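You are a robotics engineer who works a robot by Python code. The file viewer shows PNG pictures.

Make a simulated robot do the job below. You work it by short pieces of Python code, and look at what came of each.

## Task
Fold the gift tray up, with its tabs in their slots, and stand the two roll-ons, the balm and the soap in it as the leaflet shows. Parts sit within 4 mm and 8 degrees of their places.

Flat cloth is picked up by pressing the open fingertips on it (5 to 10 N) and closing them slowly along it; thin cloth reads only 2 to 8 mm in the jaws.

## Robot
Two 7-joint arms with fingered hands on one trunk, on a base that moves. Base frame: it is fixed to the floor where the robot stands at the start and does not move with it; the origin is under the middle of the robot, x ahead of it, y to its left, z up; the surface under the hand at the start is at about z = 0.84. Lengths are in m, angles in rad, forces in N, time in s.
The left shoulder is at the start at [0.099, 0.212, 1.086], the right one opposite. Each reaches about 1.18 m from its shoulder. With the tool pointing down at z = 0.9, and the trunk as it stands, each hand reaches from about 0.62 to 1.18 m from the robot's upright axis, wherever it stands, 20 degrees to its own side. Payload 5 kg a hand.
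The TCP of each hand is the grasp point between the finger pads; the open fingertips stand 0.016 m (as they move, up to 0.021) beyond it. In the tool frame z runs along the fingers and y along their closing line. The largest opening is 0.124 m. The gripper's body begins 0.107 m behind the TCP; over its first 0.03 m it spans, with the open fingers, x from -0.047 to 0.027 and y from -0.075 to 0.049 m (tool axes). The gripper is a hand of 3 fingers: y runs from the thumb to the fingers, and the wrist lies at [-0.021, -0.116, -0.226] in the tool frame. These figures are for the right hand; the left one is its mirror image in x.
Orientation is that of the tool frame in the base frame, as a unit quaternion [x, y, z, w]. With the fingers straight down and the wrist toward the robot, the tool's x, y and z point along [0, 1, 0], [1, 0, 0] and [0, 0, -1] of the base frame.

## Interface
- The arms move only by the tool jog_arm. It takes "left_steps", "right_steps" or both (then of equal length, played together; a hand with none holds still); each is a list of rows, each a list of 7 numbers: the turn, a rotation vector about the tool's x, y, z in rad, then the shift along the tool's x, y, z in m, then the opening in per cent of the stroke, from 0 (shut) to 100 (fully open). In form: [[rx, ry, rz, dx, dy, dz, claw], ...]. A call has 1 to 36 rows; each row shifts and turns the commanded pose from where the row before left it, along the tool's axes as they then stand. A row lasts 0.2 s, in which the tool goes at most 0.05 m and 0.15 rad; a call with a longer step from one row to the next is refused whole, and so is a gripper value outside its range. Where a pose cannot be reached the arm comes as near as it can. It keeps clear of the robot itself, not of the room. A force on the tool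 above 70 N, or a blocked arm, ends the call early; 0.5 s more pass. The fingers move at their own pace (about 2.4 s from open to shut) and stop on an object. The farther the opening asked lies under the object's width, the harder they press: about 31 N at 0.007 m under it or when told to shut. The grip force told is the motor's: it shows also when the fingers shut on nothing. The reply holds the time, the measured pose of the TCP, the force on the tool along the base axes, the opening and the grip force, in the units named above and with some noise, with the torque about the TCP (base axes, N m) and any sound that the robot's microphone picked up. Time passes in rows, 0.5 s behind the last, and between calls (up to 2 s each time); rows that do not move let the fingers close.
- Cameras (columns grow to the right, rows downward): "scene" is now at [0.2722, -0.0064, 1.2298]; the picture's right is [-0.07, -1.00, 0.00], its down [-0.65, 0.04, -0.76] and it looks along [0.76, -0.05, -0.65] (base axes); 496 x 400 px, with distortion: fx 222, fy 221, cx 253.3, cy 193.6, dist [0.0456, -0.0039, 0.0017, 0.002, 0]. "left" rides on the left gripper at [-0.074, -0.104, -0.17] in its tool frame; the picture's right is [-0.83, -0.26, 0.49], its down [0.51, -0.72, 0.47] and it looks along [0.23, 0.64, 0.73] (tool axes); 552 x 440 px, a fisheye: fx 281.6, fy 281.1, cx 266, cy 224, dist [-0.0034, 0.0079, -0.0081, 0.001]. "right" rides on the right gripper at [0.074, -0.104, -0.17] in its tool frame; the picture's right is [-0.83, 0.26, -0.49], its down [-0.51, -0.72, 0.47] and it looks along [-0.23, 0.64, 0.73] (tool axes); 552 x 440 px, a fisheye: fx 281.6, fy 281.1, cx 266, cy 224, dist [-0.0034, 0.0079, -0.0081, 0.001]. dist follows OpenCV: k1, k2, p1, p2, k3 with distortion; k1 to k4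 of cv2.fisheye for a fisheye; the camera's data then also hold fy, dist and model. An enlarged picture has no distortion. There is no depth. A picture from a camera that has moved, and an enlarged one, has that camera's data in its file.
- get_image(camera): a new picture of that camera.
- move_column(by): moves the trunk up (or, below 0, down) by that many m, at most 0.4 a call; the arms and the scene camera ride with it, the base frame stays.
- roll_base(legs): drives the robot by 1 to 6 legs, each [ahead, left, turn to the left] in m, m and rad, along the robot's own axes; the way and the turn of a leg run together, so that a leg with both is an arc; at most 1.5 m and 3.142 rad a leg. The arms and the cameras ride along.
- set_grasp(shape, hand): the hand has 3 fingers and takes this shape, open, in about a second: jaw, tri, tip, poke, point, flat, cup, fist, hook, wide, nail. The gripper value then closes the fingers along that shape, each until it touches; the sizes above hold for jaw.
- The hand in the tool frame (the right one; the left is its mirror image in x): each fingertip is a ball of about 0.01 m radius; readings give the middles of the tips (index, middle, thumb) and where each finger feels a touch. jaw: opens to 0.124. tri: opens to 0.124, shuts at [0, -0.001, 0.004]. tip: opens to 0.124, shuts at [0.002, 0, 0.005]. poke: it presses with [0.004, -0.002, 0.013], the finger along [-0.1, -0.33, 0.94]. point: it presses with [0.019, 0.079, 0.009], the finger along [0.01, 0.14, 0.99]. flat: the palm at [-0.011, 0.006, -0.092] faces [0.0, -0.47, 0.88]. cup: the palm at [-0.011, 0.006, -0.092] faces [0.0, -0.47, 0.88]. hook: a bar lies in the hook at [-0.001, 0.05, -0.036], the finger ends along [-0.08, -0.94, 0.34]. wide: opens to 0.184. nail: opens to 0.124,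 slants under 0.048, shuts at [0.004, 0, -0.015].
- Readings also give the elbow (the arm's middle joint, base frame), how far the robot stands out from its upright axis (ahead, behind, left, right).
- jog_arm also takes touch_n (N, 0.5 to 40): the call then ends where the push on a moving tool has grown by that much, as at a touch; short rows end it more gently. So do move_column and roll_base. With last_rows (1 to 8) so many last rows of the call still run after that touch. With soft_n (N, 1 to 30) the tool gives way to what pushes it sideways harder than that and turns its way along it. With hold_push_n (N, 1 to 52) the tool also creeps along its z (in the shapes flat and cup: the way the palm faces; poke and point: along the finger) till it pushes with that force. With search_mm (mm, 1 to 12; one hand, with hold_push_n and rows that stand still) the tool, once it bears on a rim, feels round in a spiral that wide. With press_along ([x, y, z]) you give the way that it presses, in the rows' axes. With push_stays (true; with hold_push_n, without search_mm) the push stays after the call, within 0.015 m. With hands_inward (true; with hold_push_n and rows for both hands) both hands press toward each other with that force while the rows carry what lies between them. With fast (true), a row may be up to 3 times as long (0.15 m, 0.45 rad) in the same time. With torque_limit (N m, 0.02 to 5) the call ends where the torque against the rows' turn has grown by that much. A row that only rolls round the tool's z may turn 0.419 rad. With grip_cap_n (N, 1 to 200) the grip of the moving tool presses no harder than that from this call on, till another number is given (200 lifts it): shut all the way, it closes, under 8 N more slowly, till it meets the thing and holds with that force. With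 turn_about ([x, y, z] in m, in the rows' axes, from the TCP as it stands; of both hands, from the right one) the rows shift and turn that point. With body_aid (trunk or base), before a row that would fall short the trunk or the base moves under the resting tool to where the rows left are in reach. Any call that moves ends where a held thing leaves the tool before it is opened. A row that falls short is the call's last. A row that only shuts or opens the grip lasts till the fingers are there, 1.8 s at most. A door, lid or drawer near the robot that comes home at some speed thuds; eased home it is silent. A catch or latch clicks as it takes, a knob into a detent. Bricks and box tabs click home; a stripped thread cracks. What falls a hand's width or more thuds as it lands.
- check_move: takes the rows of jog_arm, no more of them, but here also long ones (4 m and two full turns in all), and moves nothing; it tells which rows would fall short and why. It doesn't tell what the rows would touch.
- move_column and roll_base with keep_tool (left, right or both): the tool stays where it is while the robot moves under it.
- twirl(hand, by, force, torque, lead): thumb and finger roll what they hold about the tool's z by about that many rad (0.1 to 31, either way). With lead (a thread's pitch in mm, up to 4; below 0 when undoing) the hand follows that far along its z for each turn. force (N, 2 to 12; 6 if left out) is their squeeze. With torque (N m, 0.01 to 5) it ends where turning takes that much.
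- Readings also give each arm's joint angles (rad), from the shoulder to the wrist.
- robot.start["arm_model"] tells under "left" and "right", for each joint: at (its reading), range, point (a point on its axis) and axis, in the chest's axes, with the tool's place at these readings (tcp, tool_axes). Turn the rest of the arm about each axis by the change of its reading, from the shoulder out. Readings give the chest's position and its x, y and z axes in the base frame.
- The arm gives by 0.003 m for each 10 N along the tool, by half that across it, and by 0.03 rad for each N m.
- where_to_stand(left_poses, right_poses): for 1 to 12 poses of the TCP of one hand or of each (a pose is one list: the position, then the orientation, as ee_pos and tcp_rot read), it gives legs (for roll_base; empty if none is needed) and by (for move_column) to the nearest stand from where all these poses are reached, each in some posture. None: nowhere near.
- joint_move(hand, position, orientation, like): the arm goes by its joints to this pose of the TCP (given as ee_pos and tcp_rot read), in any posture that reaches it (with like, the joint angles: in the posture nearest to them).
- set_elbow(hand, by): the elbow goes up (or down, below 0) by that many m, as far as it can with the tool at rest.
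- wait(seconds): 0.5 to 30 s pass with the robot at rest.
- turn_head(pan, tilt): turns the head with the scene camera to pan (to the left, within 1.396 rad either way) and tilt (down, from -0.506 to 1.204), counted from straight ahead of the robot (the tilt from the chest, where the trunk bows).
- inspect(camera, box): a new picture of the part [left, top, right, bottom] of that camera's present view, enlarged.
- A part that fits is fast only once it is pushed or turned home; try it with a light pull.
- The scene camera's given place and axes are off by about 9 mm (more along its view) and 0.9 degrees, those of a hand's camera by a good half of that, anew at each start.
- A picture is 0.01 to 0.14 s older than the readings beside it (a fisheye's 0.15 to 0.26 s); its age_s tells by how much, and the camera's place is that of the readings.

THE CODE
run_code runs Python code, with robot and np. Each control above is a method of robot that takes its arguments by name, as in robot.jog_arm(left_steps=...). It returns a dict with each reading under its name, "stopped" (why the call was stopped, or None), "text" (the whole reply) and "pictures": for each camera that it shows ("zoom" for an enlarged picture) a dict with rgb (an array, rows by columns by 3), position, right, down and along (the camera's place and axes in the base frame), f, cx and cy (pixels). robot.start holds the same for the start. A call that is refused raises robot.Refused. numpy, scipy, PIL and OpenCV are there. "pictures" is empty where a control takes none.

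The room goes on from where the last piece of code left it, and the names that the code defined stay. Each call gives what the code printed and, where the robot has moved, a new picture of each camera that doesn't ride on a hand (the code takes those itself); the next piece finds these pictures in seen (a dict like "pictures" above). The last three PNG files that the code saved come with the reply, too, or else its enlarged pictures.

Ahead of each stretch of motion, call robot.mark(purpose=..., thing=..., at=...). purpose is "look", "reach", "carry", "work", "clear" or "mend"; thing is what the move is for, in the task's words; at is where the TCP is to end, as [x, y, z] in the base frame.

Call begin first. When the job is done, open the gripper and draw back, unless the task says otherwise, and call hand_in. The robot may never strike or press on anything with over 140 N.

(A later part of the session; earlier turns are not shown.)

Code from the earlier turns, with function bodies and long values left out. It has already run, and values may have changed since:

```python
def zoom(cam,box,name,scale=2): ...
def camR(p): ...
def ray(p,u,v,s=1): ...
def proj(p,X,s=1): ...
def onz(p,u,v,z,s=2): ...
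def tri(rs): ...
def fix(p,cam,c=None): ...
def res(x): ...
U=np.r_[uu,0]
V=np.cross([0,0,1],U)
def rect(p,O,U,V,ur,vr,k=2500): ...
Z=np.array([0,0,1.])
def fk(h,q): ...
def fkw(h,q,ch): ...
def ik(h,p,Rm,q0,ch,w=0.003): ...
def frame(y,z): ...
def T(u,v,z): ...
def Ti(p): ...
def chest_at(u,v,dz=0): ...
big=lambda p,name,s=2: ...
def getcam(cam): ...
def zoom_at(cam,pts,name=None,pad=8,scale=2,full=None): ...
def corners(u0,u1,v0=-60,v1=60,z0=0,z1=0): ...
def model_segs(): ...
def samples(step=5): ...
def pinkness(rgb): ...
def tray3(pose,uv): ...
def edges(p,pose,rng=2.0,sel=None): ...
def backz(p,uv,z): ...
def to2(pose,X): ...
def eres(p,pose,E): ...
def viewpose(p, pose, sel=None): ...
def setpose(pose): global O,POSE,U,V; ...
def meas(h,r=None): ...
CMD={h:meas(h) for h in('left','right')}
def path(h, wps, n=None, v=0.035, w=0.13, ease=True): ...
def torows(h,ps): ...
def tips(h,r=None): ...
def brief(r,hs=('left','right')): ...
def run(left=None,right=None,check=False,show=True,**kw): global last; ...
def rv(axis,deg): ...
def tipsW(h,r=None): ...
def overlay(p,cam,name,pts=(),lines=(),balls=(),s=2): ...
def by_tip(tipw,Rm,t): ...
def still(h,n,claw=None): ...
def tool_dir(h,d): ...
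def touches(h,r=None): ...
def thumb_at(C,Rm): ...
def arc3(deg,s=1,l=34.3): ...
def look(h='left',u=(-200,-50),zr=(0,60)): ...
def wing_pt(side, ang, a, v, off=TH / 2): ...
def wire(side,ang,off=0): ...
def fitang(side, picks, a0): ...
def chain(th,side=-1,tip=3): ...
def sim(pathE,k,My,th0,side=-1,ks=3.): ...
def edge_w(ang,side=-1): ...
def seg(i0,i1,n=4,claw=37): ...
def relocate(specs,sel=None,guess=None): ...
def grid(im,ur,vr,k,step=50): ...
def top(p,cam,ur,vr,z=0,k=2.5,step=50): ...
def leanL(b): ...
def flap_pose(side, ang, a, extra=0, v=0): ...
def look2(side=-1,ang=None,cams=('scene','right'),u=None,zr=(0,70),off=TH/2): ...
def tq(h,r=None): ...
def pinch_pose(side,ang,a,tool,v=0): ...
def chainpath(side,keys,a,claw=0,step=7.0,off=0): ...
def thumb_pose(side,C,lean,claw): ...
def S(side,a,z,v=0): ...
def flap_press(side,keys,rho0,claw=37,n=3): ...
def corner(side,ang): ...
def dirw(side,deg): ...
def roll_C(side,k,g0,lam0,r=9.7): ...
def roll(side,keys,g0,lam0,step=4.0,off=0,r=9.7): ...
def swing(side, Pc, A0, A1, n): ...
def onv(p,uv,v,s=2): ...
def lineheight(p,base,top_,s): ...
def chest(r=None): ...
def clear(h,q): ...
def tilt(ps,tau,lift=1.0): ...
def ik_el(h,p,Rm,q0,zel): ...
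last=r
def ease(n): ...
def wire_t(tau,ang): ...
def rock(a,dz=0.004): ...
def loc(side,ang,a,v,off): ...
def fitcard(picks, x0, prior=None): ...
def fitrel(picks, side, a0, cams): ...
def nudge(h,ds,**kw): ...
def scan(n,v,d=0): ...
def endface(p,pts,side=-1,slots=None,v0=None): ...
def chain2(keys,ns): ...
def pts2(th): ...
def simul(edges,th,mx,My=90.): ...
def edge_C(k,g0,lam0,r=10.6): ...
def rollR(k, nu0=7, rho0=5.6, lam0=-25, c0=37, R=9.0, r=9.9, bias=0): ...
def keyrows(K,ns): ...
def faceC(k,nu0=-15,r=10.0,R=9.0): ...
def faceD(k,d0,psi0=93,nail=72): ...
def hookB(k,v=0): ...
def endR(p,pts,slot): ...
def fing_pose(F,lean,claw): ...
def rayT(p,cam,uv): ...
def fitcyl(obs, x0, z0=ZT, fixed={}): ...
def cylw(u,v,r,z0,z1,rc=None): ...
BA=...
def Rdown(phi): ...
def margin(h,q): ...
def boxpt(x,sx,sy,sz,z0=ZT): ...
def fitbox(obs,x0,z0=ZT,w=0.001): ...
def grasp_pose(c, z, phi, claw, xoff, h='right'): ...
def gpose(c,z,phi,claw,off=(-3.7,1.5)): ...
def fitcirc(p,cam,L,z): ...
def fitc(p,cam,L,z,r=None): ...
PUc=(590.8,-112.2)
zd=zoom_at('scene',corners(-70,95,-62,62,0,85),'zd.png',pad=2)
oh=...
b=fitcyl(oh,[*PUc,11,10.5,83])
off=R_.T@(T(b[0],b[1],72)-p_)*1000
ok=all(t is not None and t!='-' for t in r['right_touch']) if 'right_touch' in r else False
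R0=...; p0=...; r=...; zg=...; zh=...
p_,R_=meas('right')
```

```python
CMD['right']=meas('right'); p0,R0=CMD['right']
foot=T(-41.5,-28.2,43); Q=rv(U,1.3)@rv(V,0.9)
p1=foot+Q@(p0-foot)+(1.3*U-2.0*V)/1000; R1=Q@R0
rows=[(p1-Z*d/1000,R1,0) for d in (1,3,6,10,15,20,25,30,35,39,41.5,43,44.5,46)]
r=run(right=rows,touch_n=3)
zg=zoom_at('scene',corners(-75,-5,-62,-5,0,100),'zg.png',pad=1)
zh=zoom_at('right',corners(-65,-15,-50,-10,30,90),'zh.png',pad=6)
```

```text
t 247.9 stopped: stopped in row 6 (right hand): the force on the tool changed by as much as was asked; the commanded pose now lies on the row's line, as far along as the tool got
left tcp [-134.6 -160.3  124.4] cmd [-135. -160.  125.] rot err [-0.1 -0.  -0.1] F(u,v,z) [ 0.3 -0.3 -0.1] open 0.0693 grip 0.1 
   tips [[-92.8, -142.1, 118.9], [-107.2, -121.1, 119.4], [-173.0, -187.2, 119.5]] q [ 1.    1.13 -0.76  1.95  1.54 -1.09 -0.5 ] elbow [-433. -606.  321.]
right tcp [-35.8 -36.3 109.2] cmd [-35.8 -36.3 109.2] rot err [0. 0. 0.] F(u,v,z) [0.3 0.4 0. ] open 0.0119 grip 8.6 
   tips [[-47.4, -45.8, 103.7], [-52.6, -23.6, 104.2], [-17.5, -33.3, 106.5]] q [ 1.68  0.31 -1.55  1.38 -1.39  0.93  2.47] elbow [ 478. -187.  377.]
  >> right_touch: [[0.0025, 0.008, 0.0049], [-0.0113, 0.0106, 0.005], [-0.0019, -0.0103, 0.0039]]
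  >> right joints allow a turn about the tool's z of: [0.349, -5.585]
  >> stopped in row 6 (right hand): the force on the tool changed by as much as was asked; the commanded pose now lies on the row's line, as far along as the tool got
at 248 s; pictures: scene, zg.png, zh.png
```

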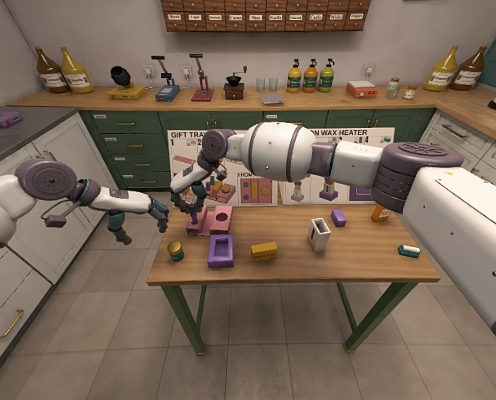

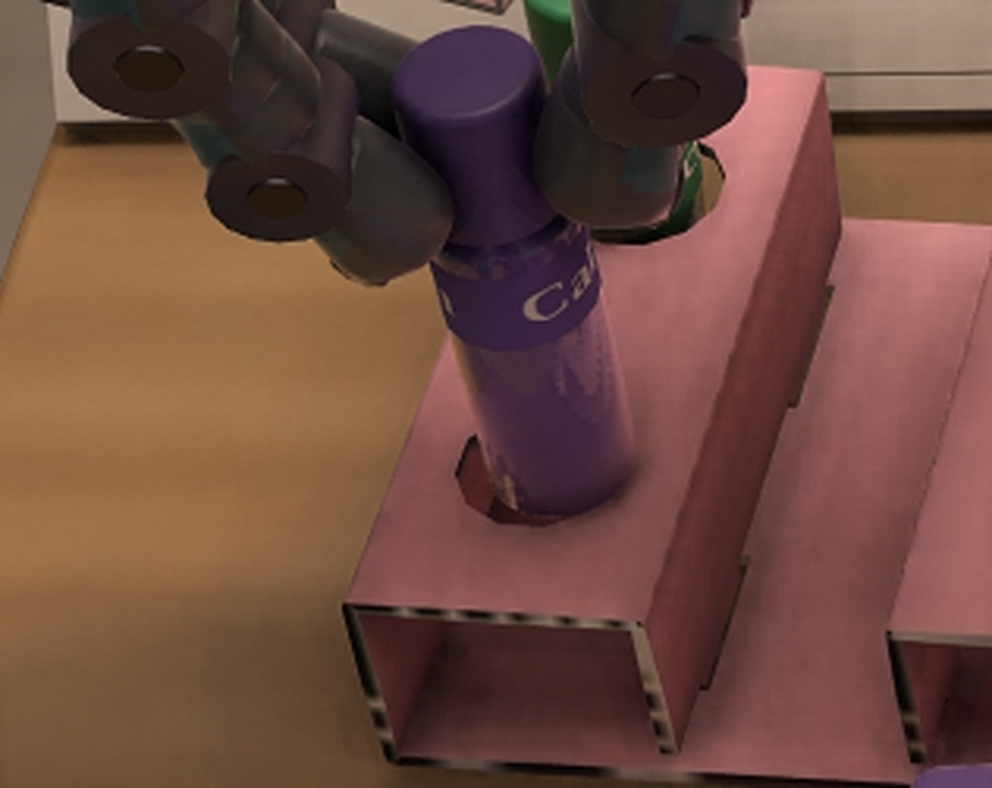

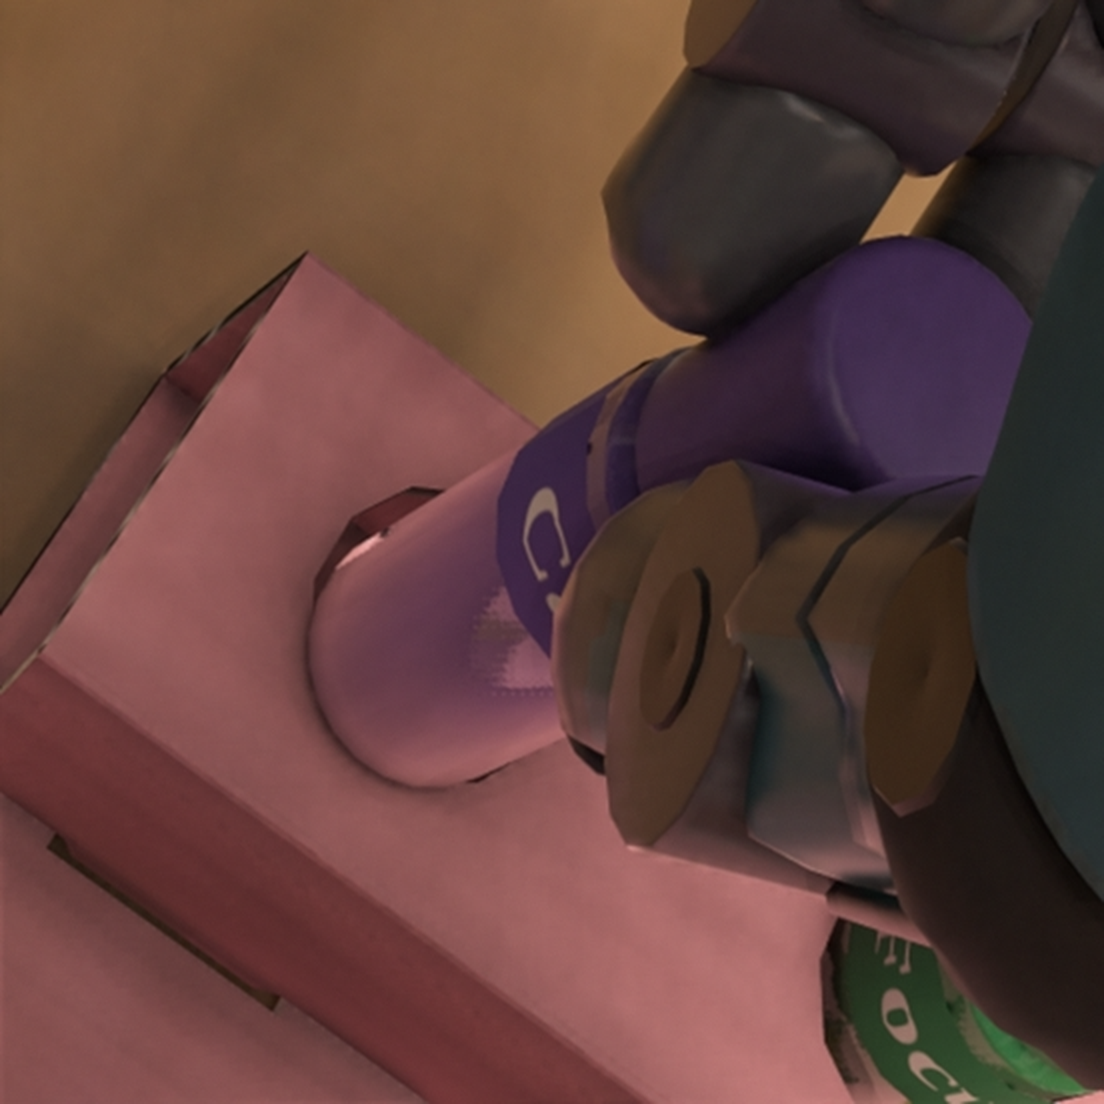

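```python
p_,R_=meas('right'); print('cam by readings',Ti(p_+R_@np.array([0.074,-0.104,-0.17])).round(1),'cam now',Ti(zh['position']).round(1), 'aim',Ti(p1).round(1))
zb=35.4
fitc(zg,'scene',[(492,492),(510,509),(540,517),(575,515),(605,503),(628,484),(636,462)],zb,11.2)
fitc(zh,'right',[(330,580),(311,630),(313,680),(333,730),(372,770),(420,787),(465,783)],zb,11.2)
fitc(zg,'scene',[(392,84),(408,50),(445,30),(488,26),(524,38),(543,68),(518,102),(465,120),(415,112)],zb+82,10.4)
fitc(zh,'right',[(850,250),(905,236),(965,252),(1015,298),(820,330),(835,410),(868,470)],zb+82,10.4)
fitc(zg,'scene',[(473,436),(455,476),(465,505),(498,523),(540,526)],35.3,13.4)
fitc(zh,'right',[(412,486),(350,519),(313,585),(470,783)],35.3,13.4)
```

```text
cam by readings [ 81.8 -94.5 276.5] cam now [ 81.3 -91.4 276.8] aim [-38.  -36.5 117. ]
scene z 35.4 circle [-37.3 -30.8  11.2] res [ 0.2  0.  -0.2 -0.1  0.1  0.3 -0.1]
right z 35.4 circle [-36.4 -28.9  11.2] res [ 0.1  0.1 -0.  -0.1 -0.  -0.   0.2]
scene z 117.4 circle [-38.1 -29.   10.3] res [ 0.2  0.3 -0.1 -0.5 -0.4  0.5  0.2 -0.4 -0.4]
right z 117.4 circle [-38.7 -28.4  10.3] res [ 0.5 -0.1 -0.2 -0.4 -0.2 -0.4 -0.1]
scene z 35.3 circle [-40.5 -30.5  13.4] res [-0.2  0.   0.2 -0.1 -0.2]
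right z 35.3 circle [-39.7 -28.5  13.4] res [ 0.1 -0.   0.   0. ]
at 248 s; pictures: none, as the robot has not moved
```

```python
robot.mark(purpose='mend',thing='purple roll-on',at=list(map(float,T(-39,-36,110))))
r=nudge('right',[(-1.0,0.1,1.2),(-3.0,0.3,1.2),(-3.0,0.3,1.2)])
zg=zoom_at('scene',corners(-75,-5,-62,-5,0,100),'zg.png',pad=1)
zh=zoom_at('right',corners(-65,-15,-50,-10,30,90),'zh.png',pad=6)
```

```text
t 248.7 stopped: None
left tcp [-134.8 -160.4  124.6] cmd [-135. -160.  125.] rot err [-0.1 -0.  -0.1] F(u,v,z) [-0.4  0.8  0. ] open 0.0693 grip 0.0 
   tips [[-93.0, -142.2, 119.1], [-107.4, -121.1, 119.6], [-173.2, -187.3, 119.7]] q [ 1.    1.13 -0.76  1.96  1.54 -1.09 -0.5 ] elbow [-433. -606.  321.]
right tcp [-40.2 -34.6 111.4] cmd [-38.8 -36.  110.4] rot err [0. 0. 0.] F(u,v,z) [ 0.1 -0.2  0.8] open 0.0116 grip 7.7 
   tips [[-51.8, -44.1, 105.9], [-57.0, -22.0, 106.4], [-22.5, -32.0, 108.4]] q [ 1.68  0.3  -1.55  1.38 -1.39  0.93  2.47] elbow [ 477. -185.  378.]
  >> right_touch: [[0.0028, 0.0085, 0.005], [-0.0095, 0.0098, 0.0052], [-0.0019, -0.0103, 0.0038]]
  >> right joints allow a turn about the tool's z of: [0.349, -5.585]
at 249 s; pictures: scene, zg.png, zh.png
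```

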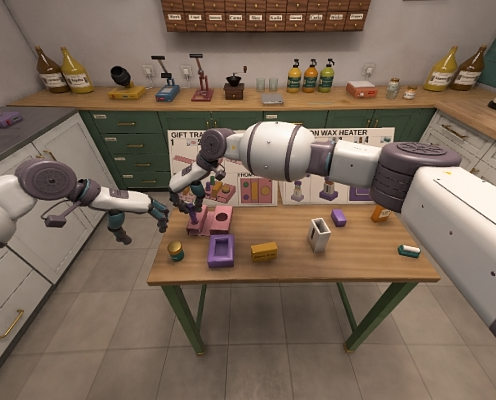

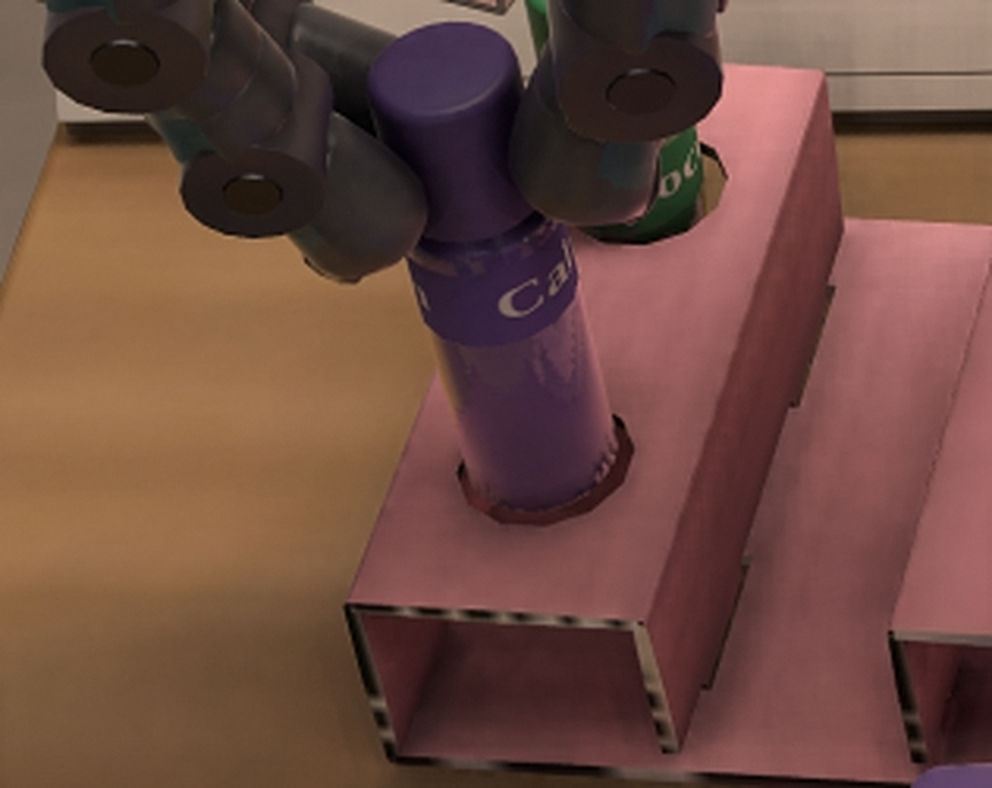

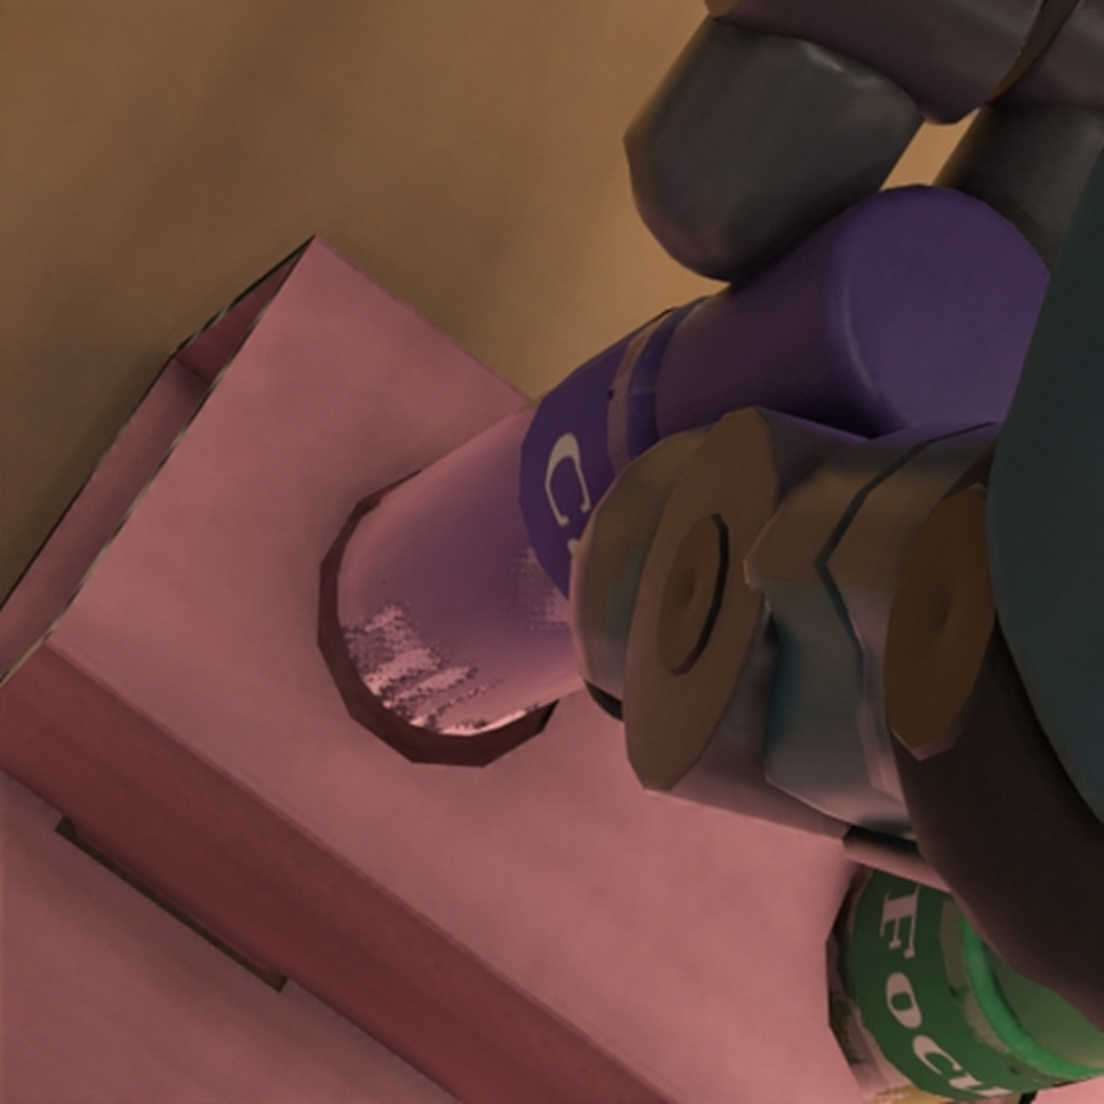

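```python
robot.mark(purpose='carry',thing='purple roll-on',at=list(map(float,T(-39.5,-35,74))))
r=nudge('right',[(0.012*d,-0.01*d,-d) for d in (2,5,9,14,19,24,29,33,35.5,37,38.5,40)],touch_n=3)
zg=zoom_at('scene',corners(-75,-5,-62,-5,0,100),'zg.png',pad=1)
zl=zoom_at('left',corners(-100,-40,-180,-120,0,60),'zl.png',pad=8)
```

```text
t 251.7 stopped: stopped in row 12 (right hand): the force on the tool changed by as much as was asked; the commanded pose now lies on the row's line, as far along as the tool got
left tcp [-134.7 -160.3  124.3] cmd [-135. -160.  125.] rot err [-0.1 -0.  -0.1] F(u,v,z) [ 0.4  0.2 -1.1] open 0.0693 grip 0.1 
   tips [[-92.9, -142.2, 118.8], [-107.3, -121.1, 119.3], [-173.1, -187.2, 119.4]] q [ 1.    1.13 -0.76  1.95  1.54 -1.09 -0.5 ] elbow [-433. -606.  321.]
right tcp [-38.7 -36.1  73.8] cmd [-38.7 -36.1  73.8] rot err [0. 0. 0.] F(u,v,z) [0.3 0.6 1.5] open 0.0099 grip 9.0 
   tips [[-50.7, -47.2, 68.4], [-55.5, -23.5, 68.8], [-21.4, -33.0, 69.7]] q [ 1.64  0.3  -1.56  1.35 -1.41  0.9   2.44] elbow [ 469. -191.  359.]
  >> right_touch: [[0.0031, 0.0084, 0.0054], [-0.0112, 0.0102, 0.0047], [-0.0029, -0.0096, 0.0036]]
  >> right joints allow a turn about the tool's z of: [0.349, -3.316]
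  >> stopped in row 12 (right hand): the force on the tool changed by as much as was asked; the commanded pose now lies on the row's line, as far along as the tool got
at 252 s; pictures: scene, zg.png, zl.png
```

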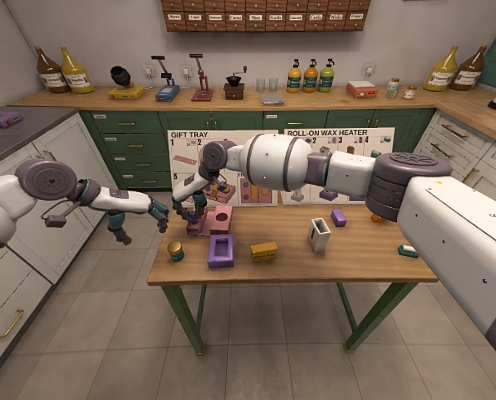

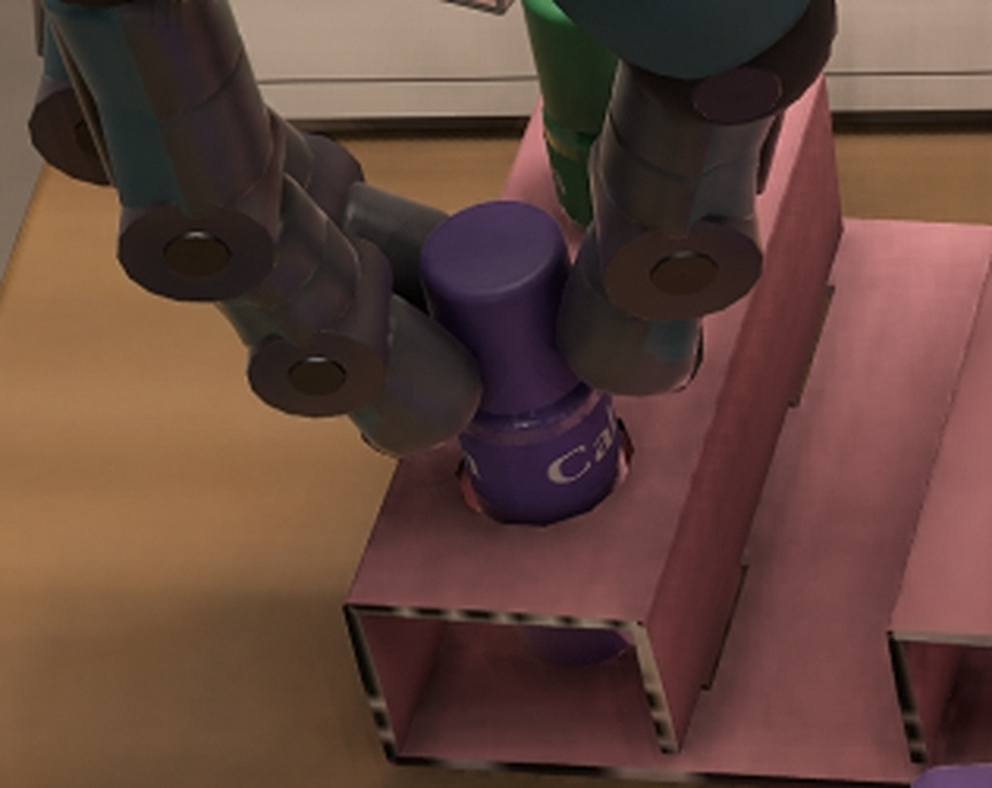

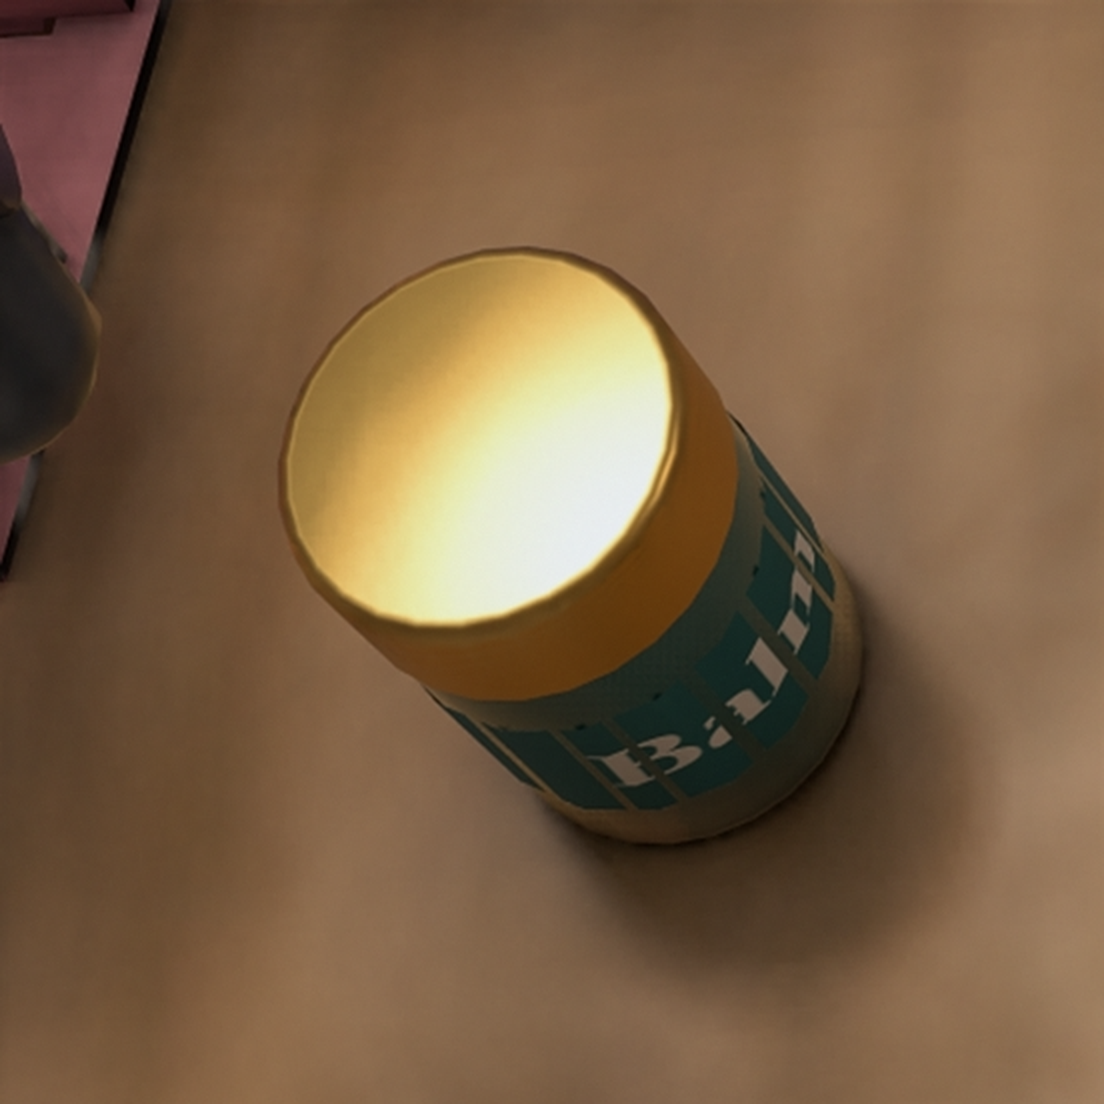

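```python
ol=[(zl,'left','bot',[(560,815),(610,838),(670,844),(735,828),(800,785),(845,725),(863,660),(855,600)]),(zl,'left','top',[(279,480),(295,410),(350,327),(440,263),(520,246),(600,266),(655,315),(683,400),(660,490),(600,570),(510,624),(430,636),(350,608),(297,550)]),(zl,'left','side',[(480,742),(790,490)]),(zl,'left','cside',[(370,643),(700,370)])]
BL=fitcyl(ol,BA); print(BA.round(1))
BAc=(BA[:2]*0.35+BL[:2]*0.65); print(BAc)
CMD['right']=meas('right'); CMD['left']=meas('left'); p0,R0=CMD['right']
gl=gpose(BAc,51.3,-55,46,(4,0))
wl=[gpose(BAc+np.array([-12,-2]),98,-55,54,(4,0)),gpose(BAc,75,-55,50,(4,0)),gl]
wr=[(p0+Z*0.045+U*0.003,R0,34),(T(30,-50,155),Rdown(98),40),(T(250,-120,190),Rdown(94),50),(T(470,-200,205),Rdown(88),60)]
print([Ti(p[0]).round().tolist() for p in path('right',wr,n=20)])
print([Ti(p[0]).round().tolist() for p in path('left',wl,n=11)])
```

```text
{'u': np.float64(-68.0), 'v': np.float64(-148.6), 'r': np.float64(20.6), 'rc': np.float64(20.3), 'h': np.float64(55.0)} res [ 0.1  0.1  0.1  0.  -0.   0.  -0.1 -0.4  0.1 -0.2 -0.4  0.   0.2  0.1  0.   0.2 -0.1 -0.2 -0.1 -0.  -0.3 -0.2  0.1  0.   0.6  0.3]
[ -69.5 -148.6   20.7   20.9   54.7]
[ -68.5107 -148.5799]
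[[-38.0, -36.0, 96.0], [-36.0, -36.0, 117.0], [-25.0, -38.0, 133.0], [3.0, -44.0, 146.0], [33.0, -51.0, 156.0], [62.0, -59.0, 163.0], [93.0, -68.0, 170.0], [126.0, -78.0, 175.0], [159.0, -89.0, 180.0], [193.0, -100.0, 184.0], [227.0, -112.0, 188.0], [259.0, -123.0, 191.0], [292.0, -134.0, 194.0], [323.0, -145.0, 197.0], [353.0, -156.0, 199.0], [381.0, -166.0, 201.0], [407.0, -176.0, 203.0], [431.0, -185.0, 204.0], [452.0, -193.0, 205.0], [470.0, -200.0, 205.0]]
[[-126.0, -159.0, 123.0], [-116.0, -158.0, 121.0], [-106.0, -157.0, 117.0], [-96.0, -156.0, 112.0], [-86.0, -155.0, 105.0], [-78.0, -154.0, 98.0], [-71.0, -153.0, 89.0], [-66.0, -152.0, 78.0], [-66.0, -152.0, 68.0], [-66.0, -152.0, 59.0], [-66.0, -152.0, 51.0]]
at 252 s; pictures: none, as the robot has not moved
```

```python
robot.mark(purpose='clear',thing='purple roll-on',at=list(map(float,p0+Z*0.04)))
r=run(right=[(p0,R0,26),(p0+Z*0.006,R0,30),(p0+Z*0.02,R0,32),(p0+Z*0.04+U*0.002,R0,34)],show=False); print(r['stopped'])
PR=path('right',wr[1:],n=16); PL=path('left',wl,n=14)
robot.mark(purpose='reach',thing='balm',at=list(map(float,gl[0])))
r=run(left=PL,right=PR)
zd=zoom_at('scene',corners(-100,95,-175,62,0,85),'zd.png',pad=2)
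zl=zoom_at('left',corners(-105,-35,-185,-115,0,60),'zl.png',pad=8)
p_,R_=meas('left'); print('balm in tool',(R_.T@(T(*BAc,52.7)-p_)*1000).round(1)); print(np.round(np.array(last['left_fingertips'])*1000,1))
```

```text
None
t 257.7 stopped: None
left tcp [ -65.3 -151.9   53.4] cmd [ -66.2 -151.9   51.3] rot err [-0.1 -0.  -0.1] F(u,v,z) [0.1 0.  0.8] open 0.0574 grip 0.2 
   tips [[-28.6, -137.7, 47.9], [-42.7, -116.4, 48.2], [-97.3, -174.7, 49.3]] q [ 0.95  1.   -0.84  1.95  1.35 -1.03 -0.41] elbow [-402. -581.  265.]
right tcp [ 471.9 -201.1  205.5] cmd [ 470. -200.  205.] rot err [ 0.2 -0.2 -0.1] F(u,v,z) [-0.7 -1.  -1.2] open 0.0745 grip 0.1 
   tips [[424.5, -207.3, 201.2], [425.5, -183.2, 200.7], [519.8, -202.7, 201.7]] q [ 1.64  1.48 -1.42  2.16 -1.17  1.03  2.27] elbow [ 887. -511.  468.]
  >> left joints allow a turn about the tool's z of: [2.967, -1.92]
  >> right joints allow a turn about the tool's z of: [0.524, -4.014]
balm in tool [ 4.6 -0.8  0.7]
[[ -9.3  38.2   5.6]
 [ 16.2  38.8   5.3]
 [ -0.4 -39.3   4. ]]
at 258 s; pictures: scene, zd.png, zl.png
```

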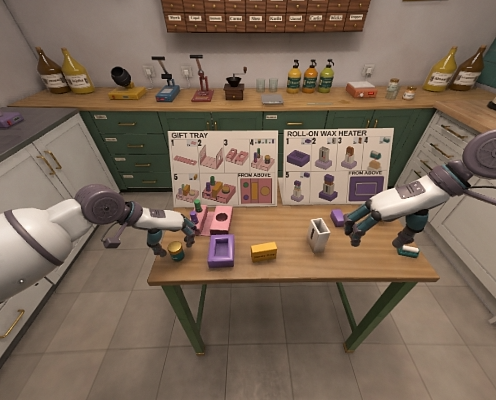

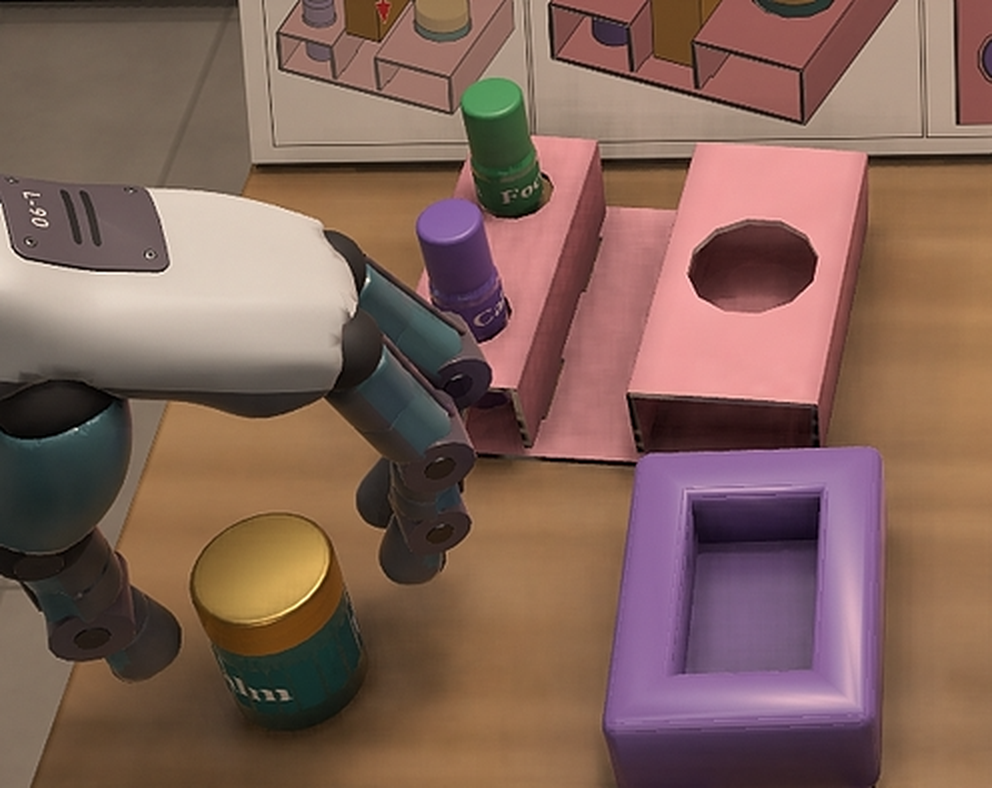

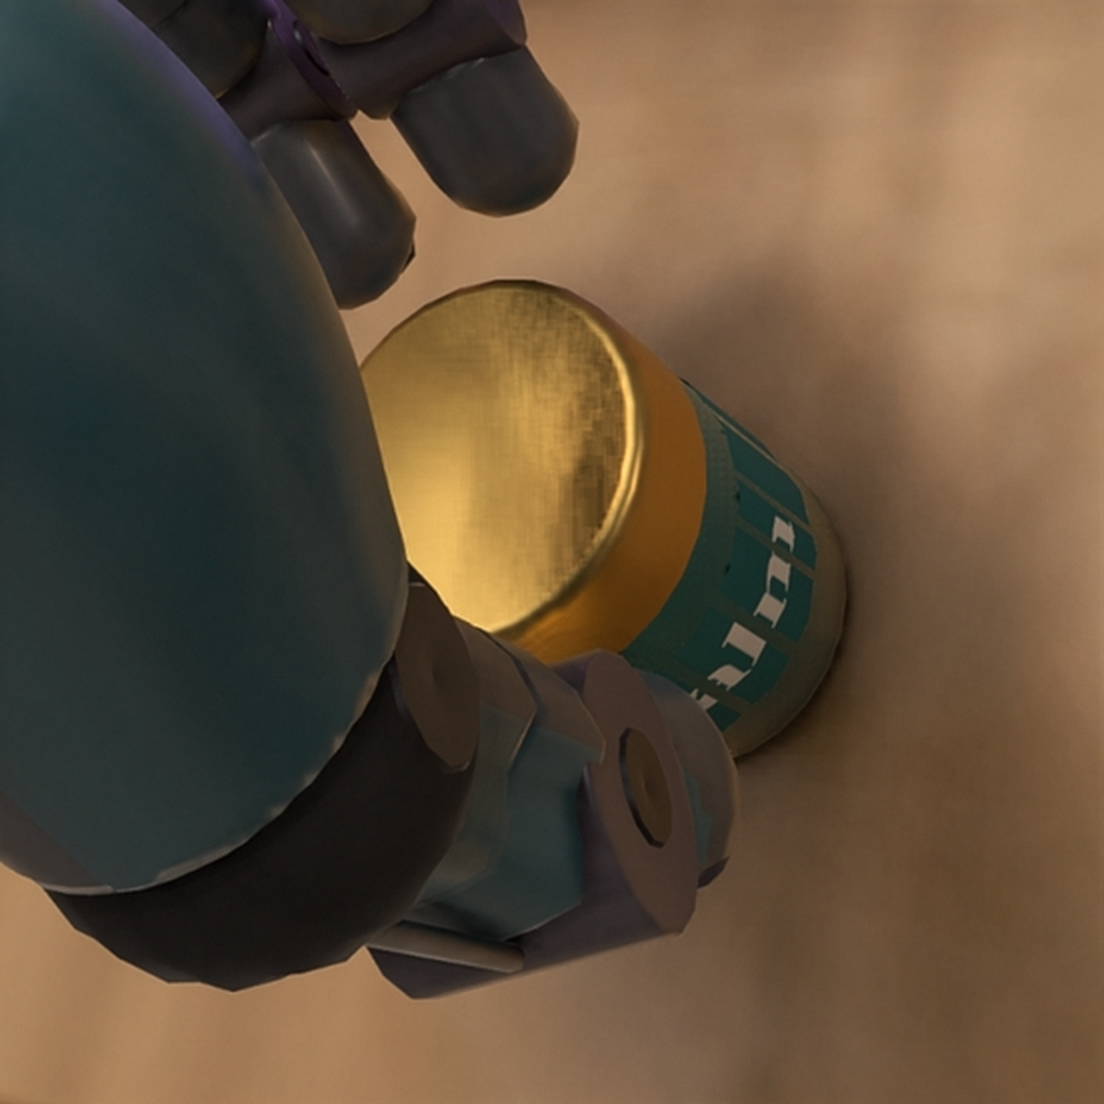

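```python
p0,R0=CMD['left']; p1=p0-Z*0.0024-R0[:,1]*0.0004
r=run(left=[(p1,R0,41),(p1,R0,37),(p1,R0,0)],grip_cap_n=12)
print(np.round(np.array(last['left_fingertips'])*1000,1))
zl=zoom_at('left',corners(-105,-35,-185,-115,0,60),'zl.png',pad=8)
zg=zoom_at('scene',corners(-110,-25,-185,-115,0,70),'zg.png',pad=2)
```

```text
t 259.6 stopped: None
left tcp [ -65.6 -151.2   51.5] cmd [ -66.5 -152.1   48.9] rot err [-0.1 -0.  -0.1] F(u,v,z) [-0.3  0.3 -0.1] open 0.0389 grip 4.8 
   tips [[-37.9, -141.6, 47.6], [-53.2, -123.5, 46.3], [-91.2, -168.9, 48.8]] q [ 0.95  1.   -0.84  1.94  1.35 -1.02 -0.41] elbow [-399. -580.  265.]
right tcp [ 472.  -201.7  204.5] cmd [ 470. -200.  205.] rot err [ 0.2 -0.1 -0.1] F(u,v,z) [-0.4  0.3 -0.5] open 0.0745 grip 0.1 
   tips [[424.6, -207.9, 200.2], [425.6, -183.8, 199.7], [519.9, -203.3, 200.7]] q [ 1.64  1.48 -1.42  2.16 -1.17  1.03  2.28] elbow [ 886. -513.  465.]
  >> left_mean force: [0.25, -0.06, 0.06]
  >> left_touch: [-, [0.0132, 0.018, 0.0055], [0.0001, -0.0209, 0.0044]]
  >> right_mean force: [-0.09, 0.04, -0.08]
  >> left joints allow a turn about the tool's z of: [2.967, -1.92]
[[ -8.   28.2   4. ]
 [ 15.6  26.    5.2]
 [  0.1 -31.1   2.6]]
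at 260 s; pictures: scene, zl.png, zg.png
```

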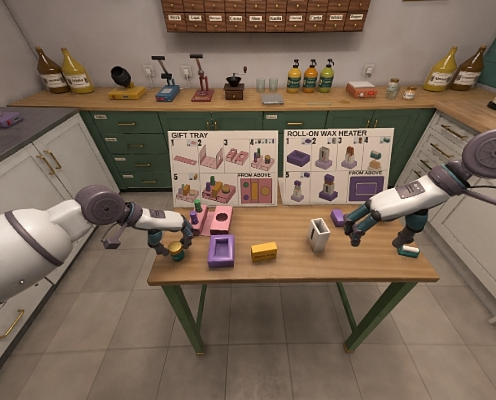

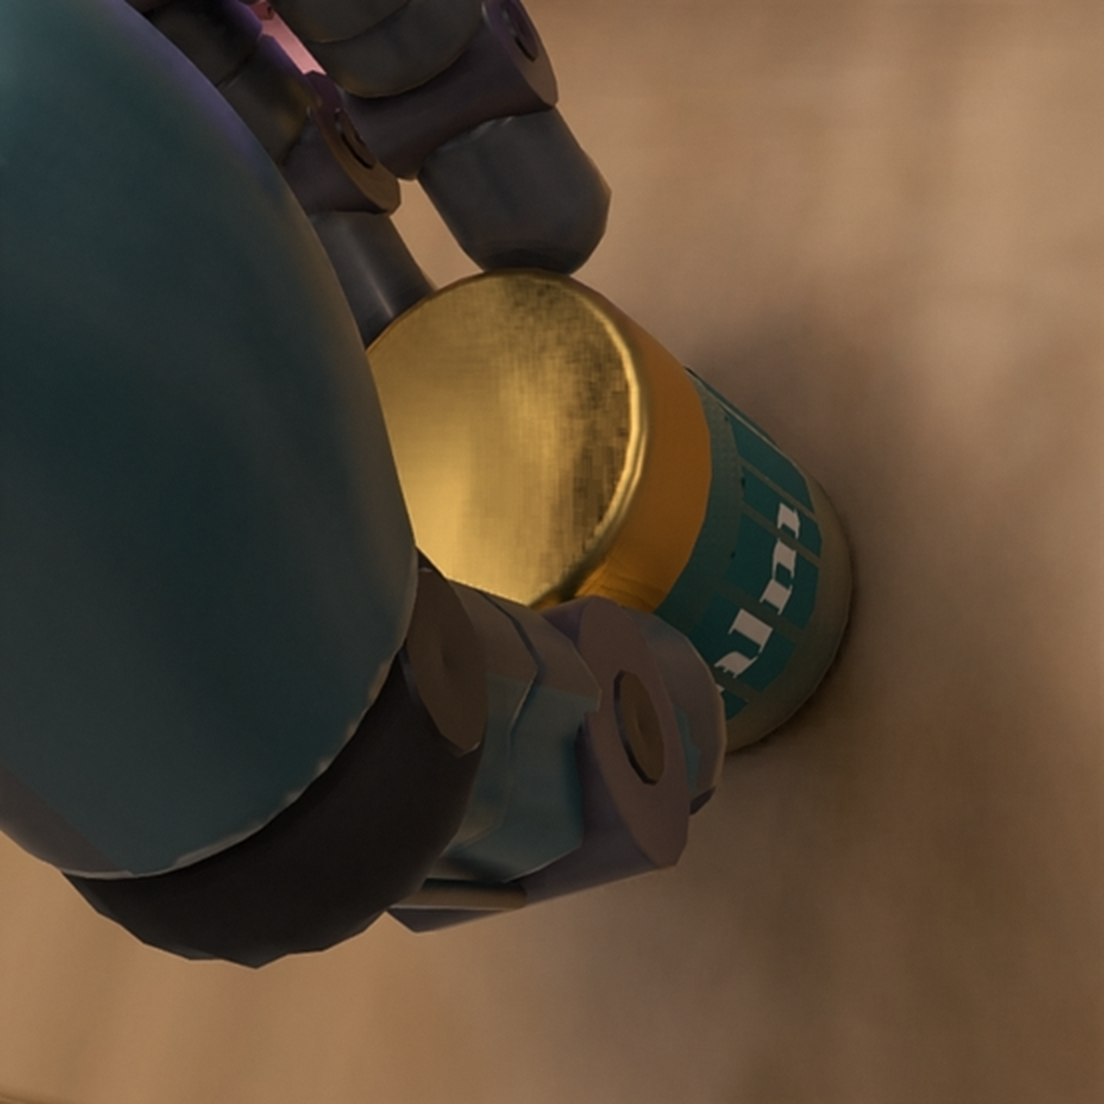

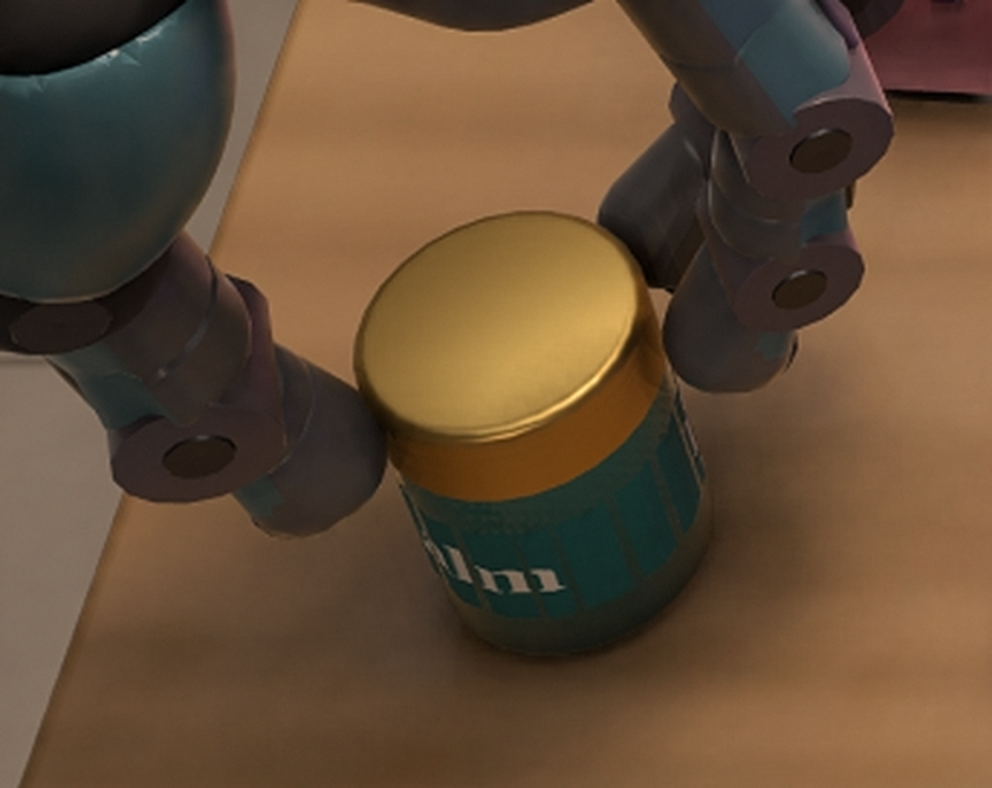

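```python
r=run(left=still('left',3,0),grip_cap_n=14)
print(np.round(np.array(last['left_fingertips'])*1000,1))
zg=zoom_at('scene',corners(-110,-25,-185,-115,0,70),'zg.png',pad=2)
```

```text
t 260.4 stopped: None
left tcp [ -65.6 -151.2   51.5] cmd [ -66.5 -152.1   48.9] rot err [-0.1 -0.  -0.1] F(u,v,z) [ 0.1 -0.3  0.7] open 0.0352 grip 10.1 
   tips [[-39.1, -143.6, 47.7], [-54.5, -124.2, 46.5], [-89.5, -167.4, 48.1]] q [ 0.95  1.   -0.84  1.94  1.35 -1.02 -0.41] elbow [-399. -580.  265.]
right tcp [ 472.  -201.8  204.5] cmd [ 470. -200.  205.] rot err [ 0.2 -0.1 -0.1] F(u,v,z) [-0.3 -0.4  0.2] open 0.0745 grip 0.0 
   tips [[424.6, -208.0, 200.2], [425.6, -183.9, 199.7], [520.0, -203.4, 200.7]] q [ 1.64  1.48 -1.42  2.16 -1.17  1.03  2.28] elbow [ 886. -513.  465.]
  >> left_mean force: [-0.1, 0.13, 0.23]
  >> left_touch: [[-0.0066, 0.0198, 0.0052], [0.0131, 0.0188, 0.0062], [0.0, -0.0198, 0.0037]]
  >> right_mean force: [0.03, -0.13, 0.1]
  >> left joints allow a turn about the tool's z of: [2.967, -1.92]
[[ -9.   26.1   3.9]
 [ 15.8  24.5   5. ]
 [  0.4 -28.9   3.3]]
at 260 s; pictures: scene, zg.png
```

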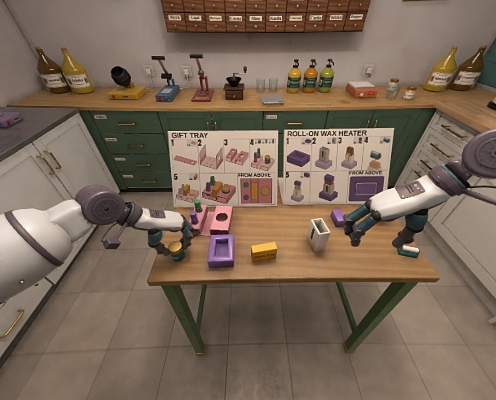

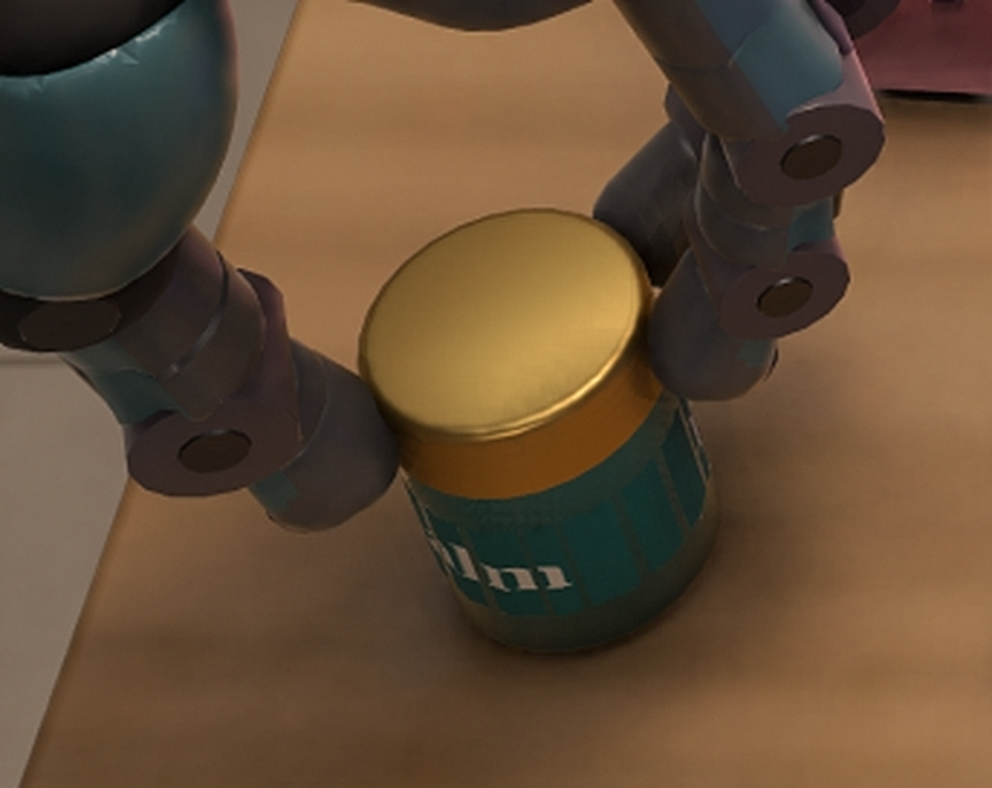

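```python
CMD['left']=meas('left'); p0,R0=CMD['left']; LB=Ti(p0)[2]+2.3; offB=(2.3,0.6); HB=(51.3,0.2)
hov=gpose(HB,LB+46,-55,0,offB)
wp=[(p0+Z*0.022,R0,0),(T(-45,-140,108),R0,0),(T(15,-85,124),R0,0),(hov[0]+Z*0.014-V*0.012-U*0.003,hov[1],0),hov]
PL=path('left',wp,n=16); print([Ti(p[0]).round().tolist() for p in PL])
robot.mark(purpose='carry',thing='balm',at=list(map(float,gpose(HB,LB,-55,0,offB)[0])))
r=run(left=PL+[PL[-1]])
print(np.round(np.array(last['left_fingertips'])*1000,1))
zg=zoom_at('scene',corners(15,85,-35,35,30,105),'zg.png',pad=1)
zl=zoom_at('left',corners(20,82,-30,30,30,100),'zl.png',pad=6)
zh=zoom_at('right',corners(15,85,-35,35,25,105),'zh.png',pad=2)
```

```text
[[-66.0, -151.0, 62.0], [-66.0, -151.0, 74.0], [-62.0, -149.0, 88.0], [-53.0, -144.0, 102.0], [-42.0, -138.0, 110.0], [-30.0, -129.0, 115.0], [-16.0, -117.0, 119.0], [-2.0, -103.0, 122.0], [11.0, -89.0, 124.0], [22.0, -75.0, 124.0], [31.0, -59.0, 123.0], [38.0, -43.0, 121.0], [44.0, -29.0, 118.0], [48.0, -17.0, 115.0], [51.0, -8.0, 109.0], [52.0, -2.0, 100.0]]
t 264.3 stopped: None
left tcp [51.  -1.6 97.6] cmd [52.1 -2.  99.8] rot err [-0.1 -0.  -0.1] F(u,v,z) [-0.6  0.1 -1. ] open 0.032 grip 14.3 
   tips [[76.4, 5.9, 93.0], [62.1, 25.4, 92.6], [27.7, -18.1, 94.0]] q [ 1.23  0.63 -0.92  1.64  1.25 -1.18 -0.34] elbow [-291. -419.  241.]
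right tcp [ 472.  -201.9  204.7] cmd [ 470. -200.  205.] rot err [ 0.2 -0.1 -0.1] F(u,v,z) [ 0.6 -0.7  0.1] open 0.0745 grip 0.1 
   tips [[424.6, -208.1, 200.4], [425.6, -184.0, 199.9], [519.9, -203.6, 200.9]] q [ 1.65  1.48 -1.42  2.16 -1.17  1.04  2.28] elbow [ 888. -511.  465.]
  >> left_touch: [[-0.0061, 0.0197, 0.0044], [0.0139, 0.0182, 0.0063], [0.0005, -0.0199, 0.0038]]
  >> left joints allow a turn about the tool's z of: [2.793, -1.92]
[[ -8.4  25.1   4.7]
 [ 15.8  24.5   5. ]
 [ -0.2 -28.5   3.5]]
at 264 s; pictures: scene, zg.png, zl.png, zh.png
```

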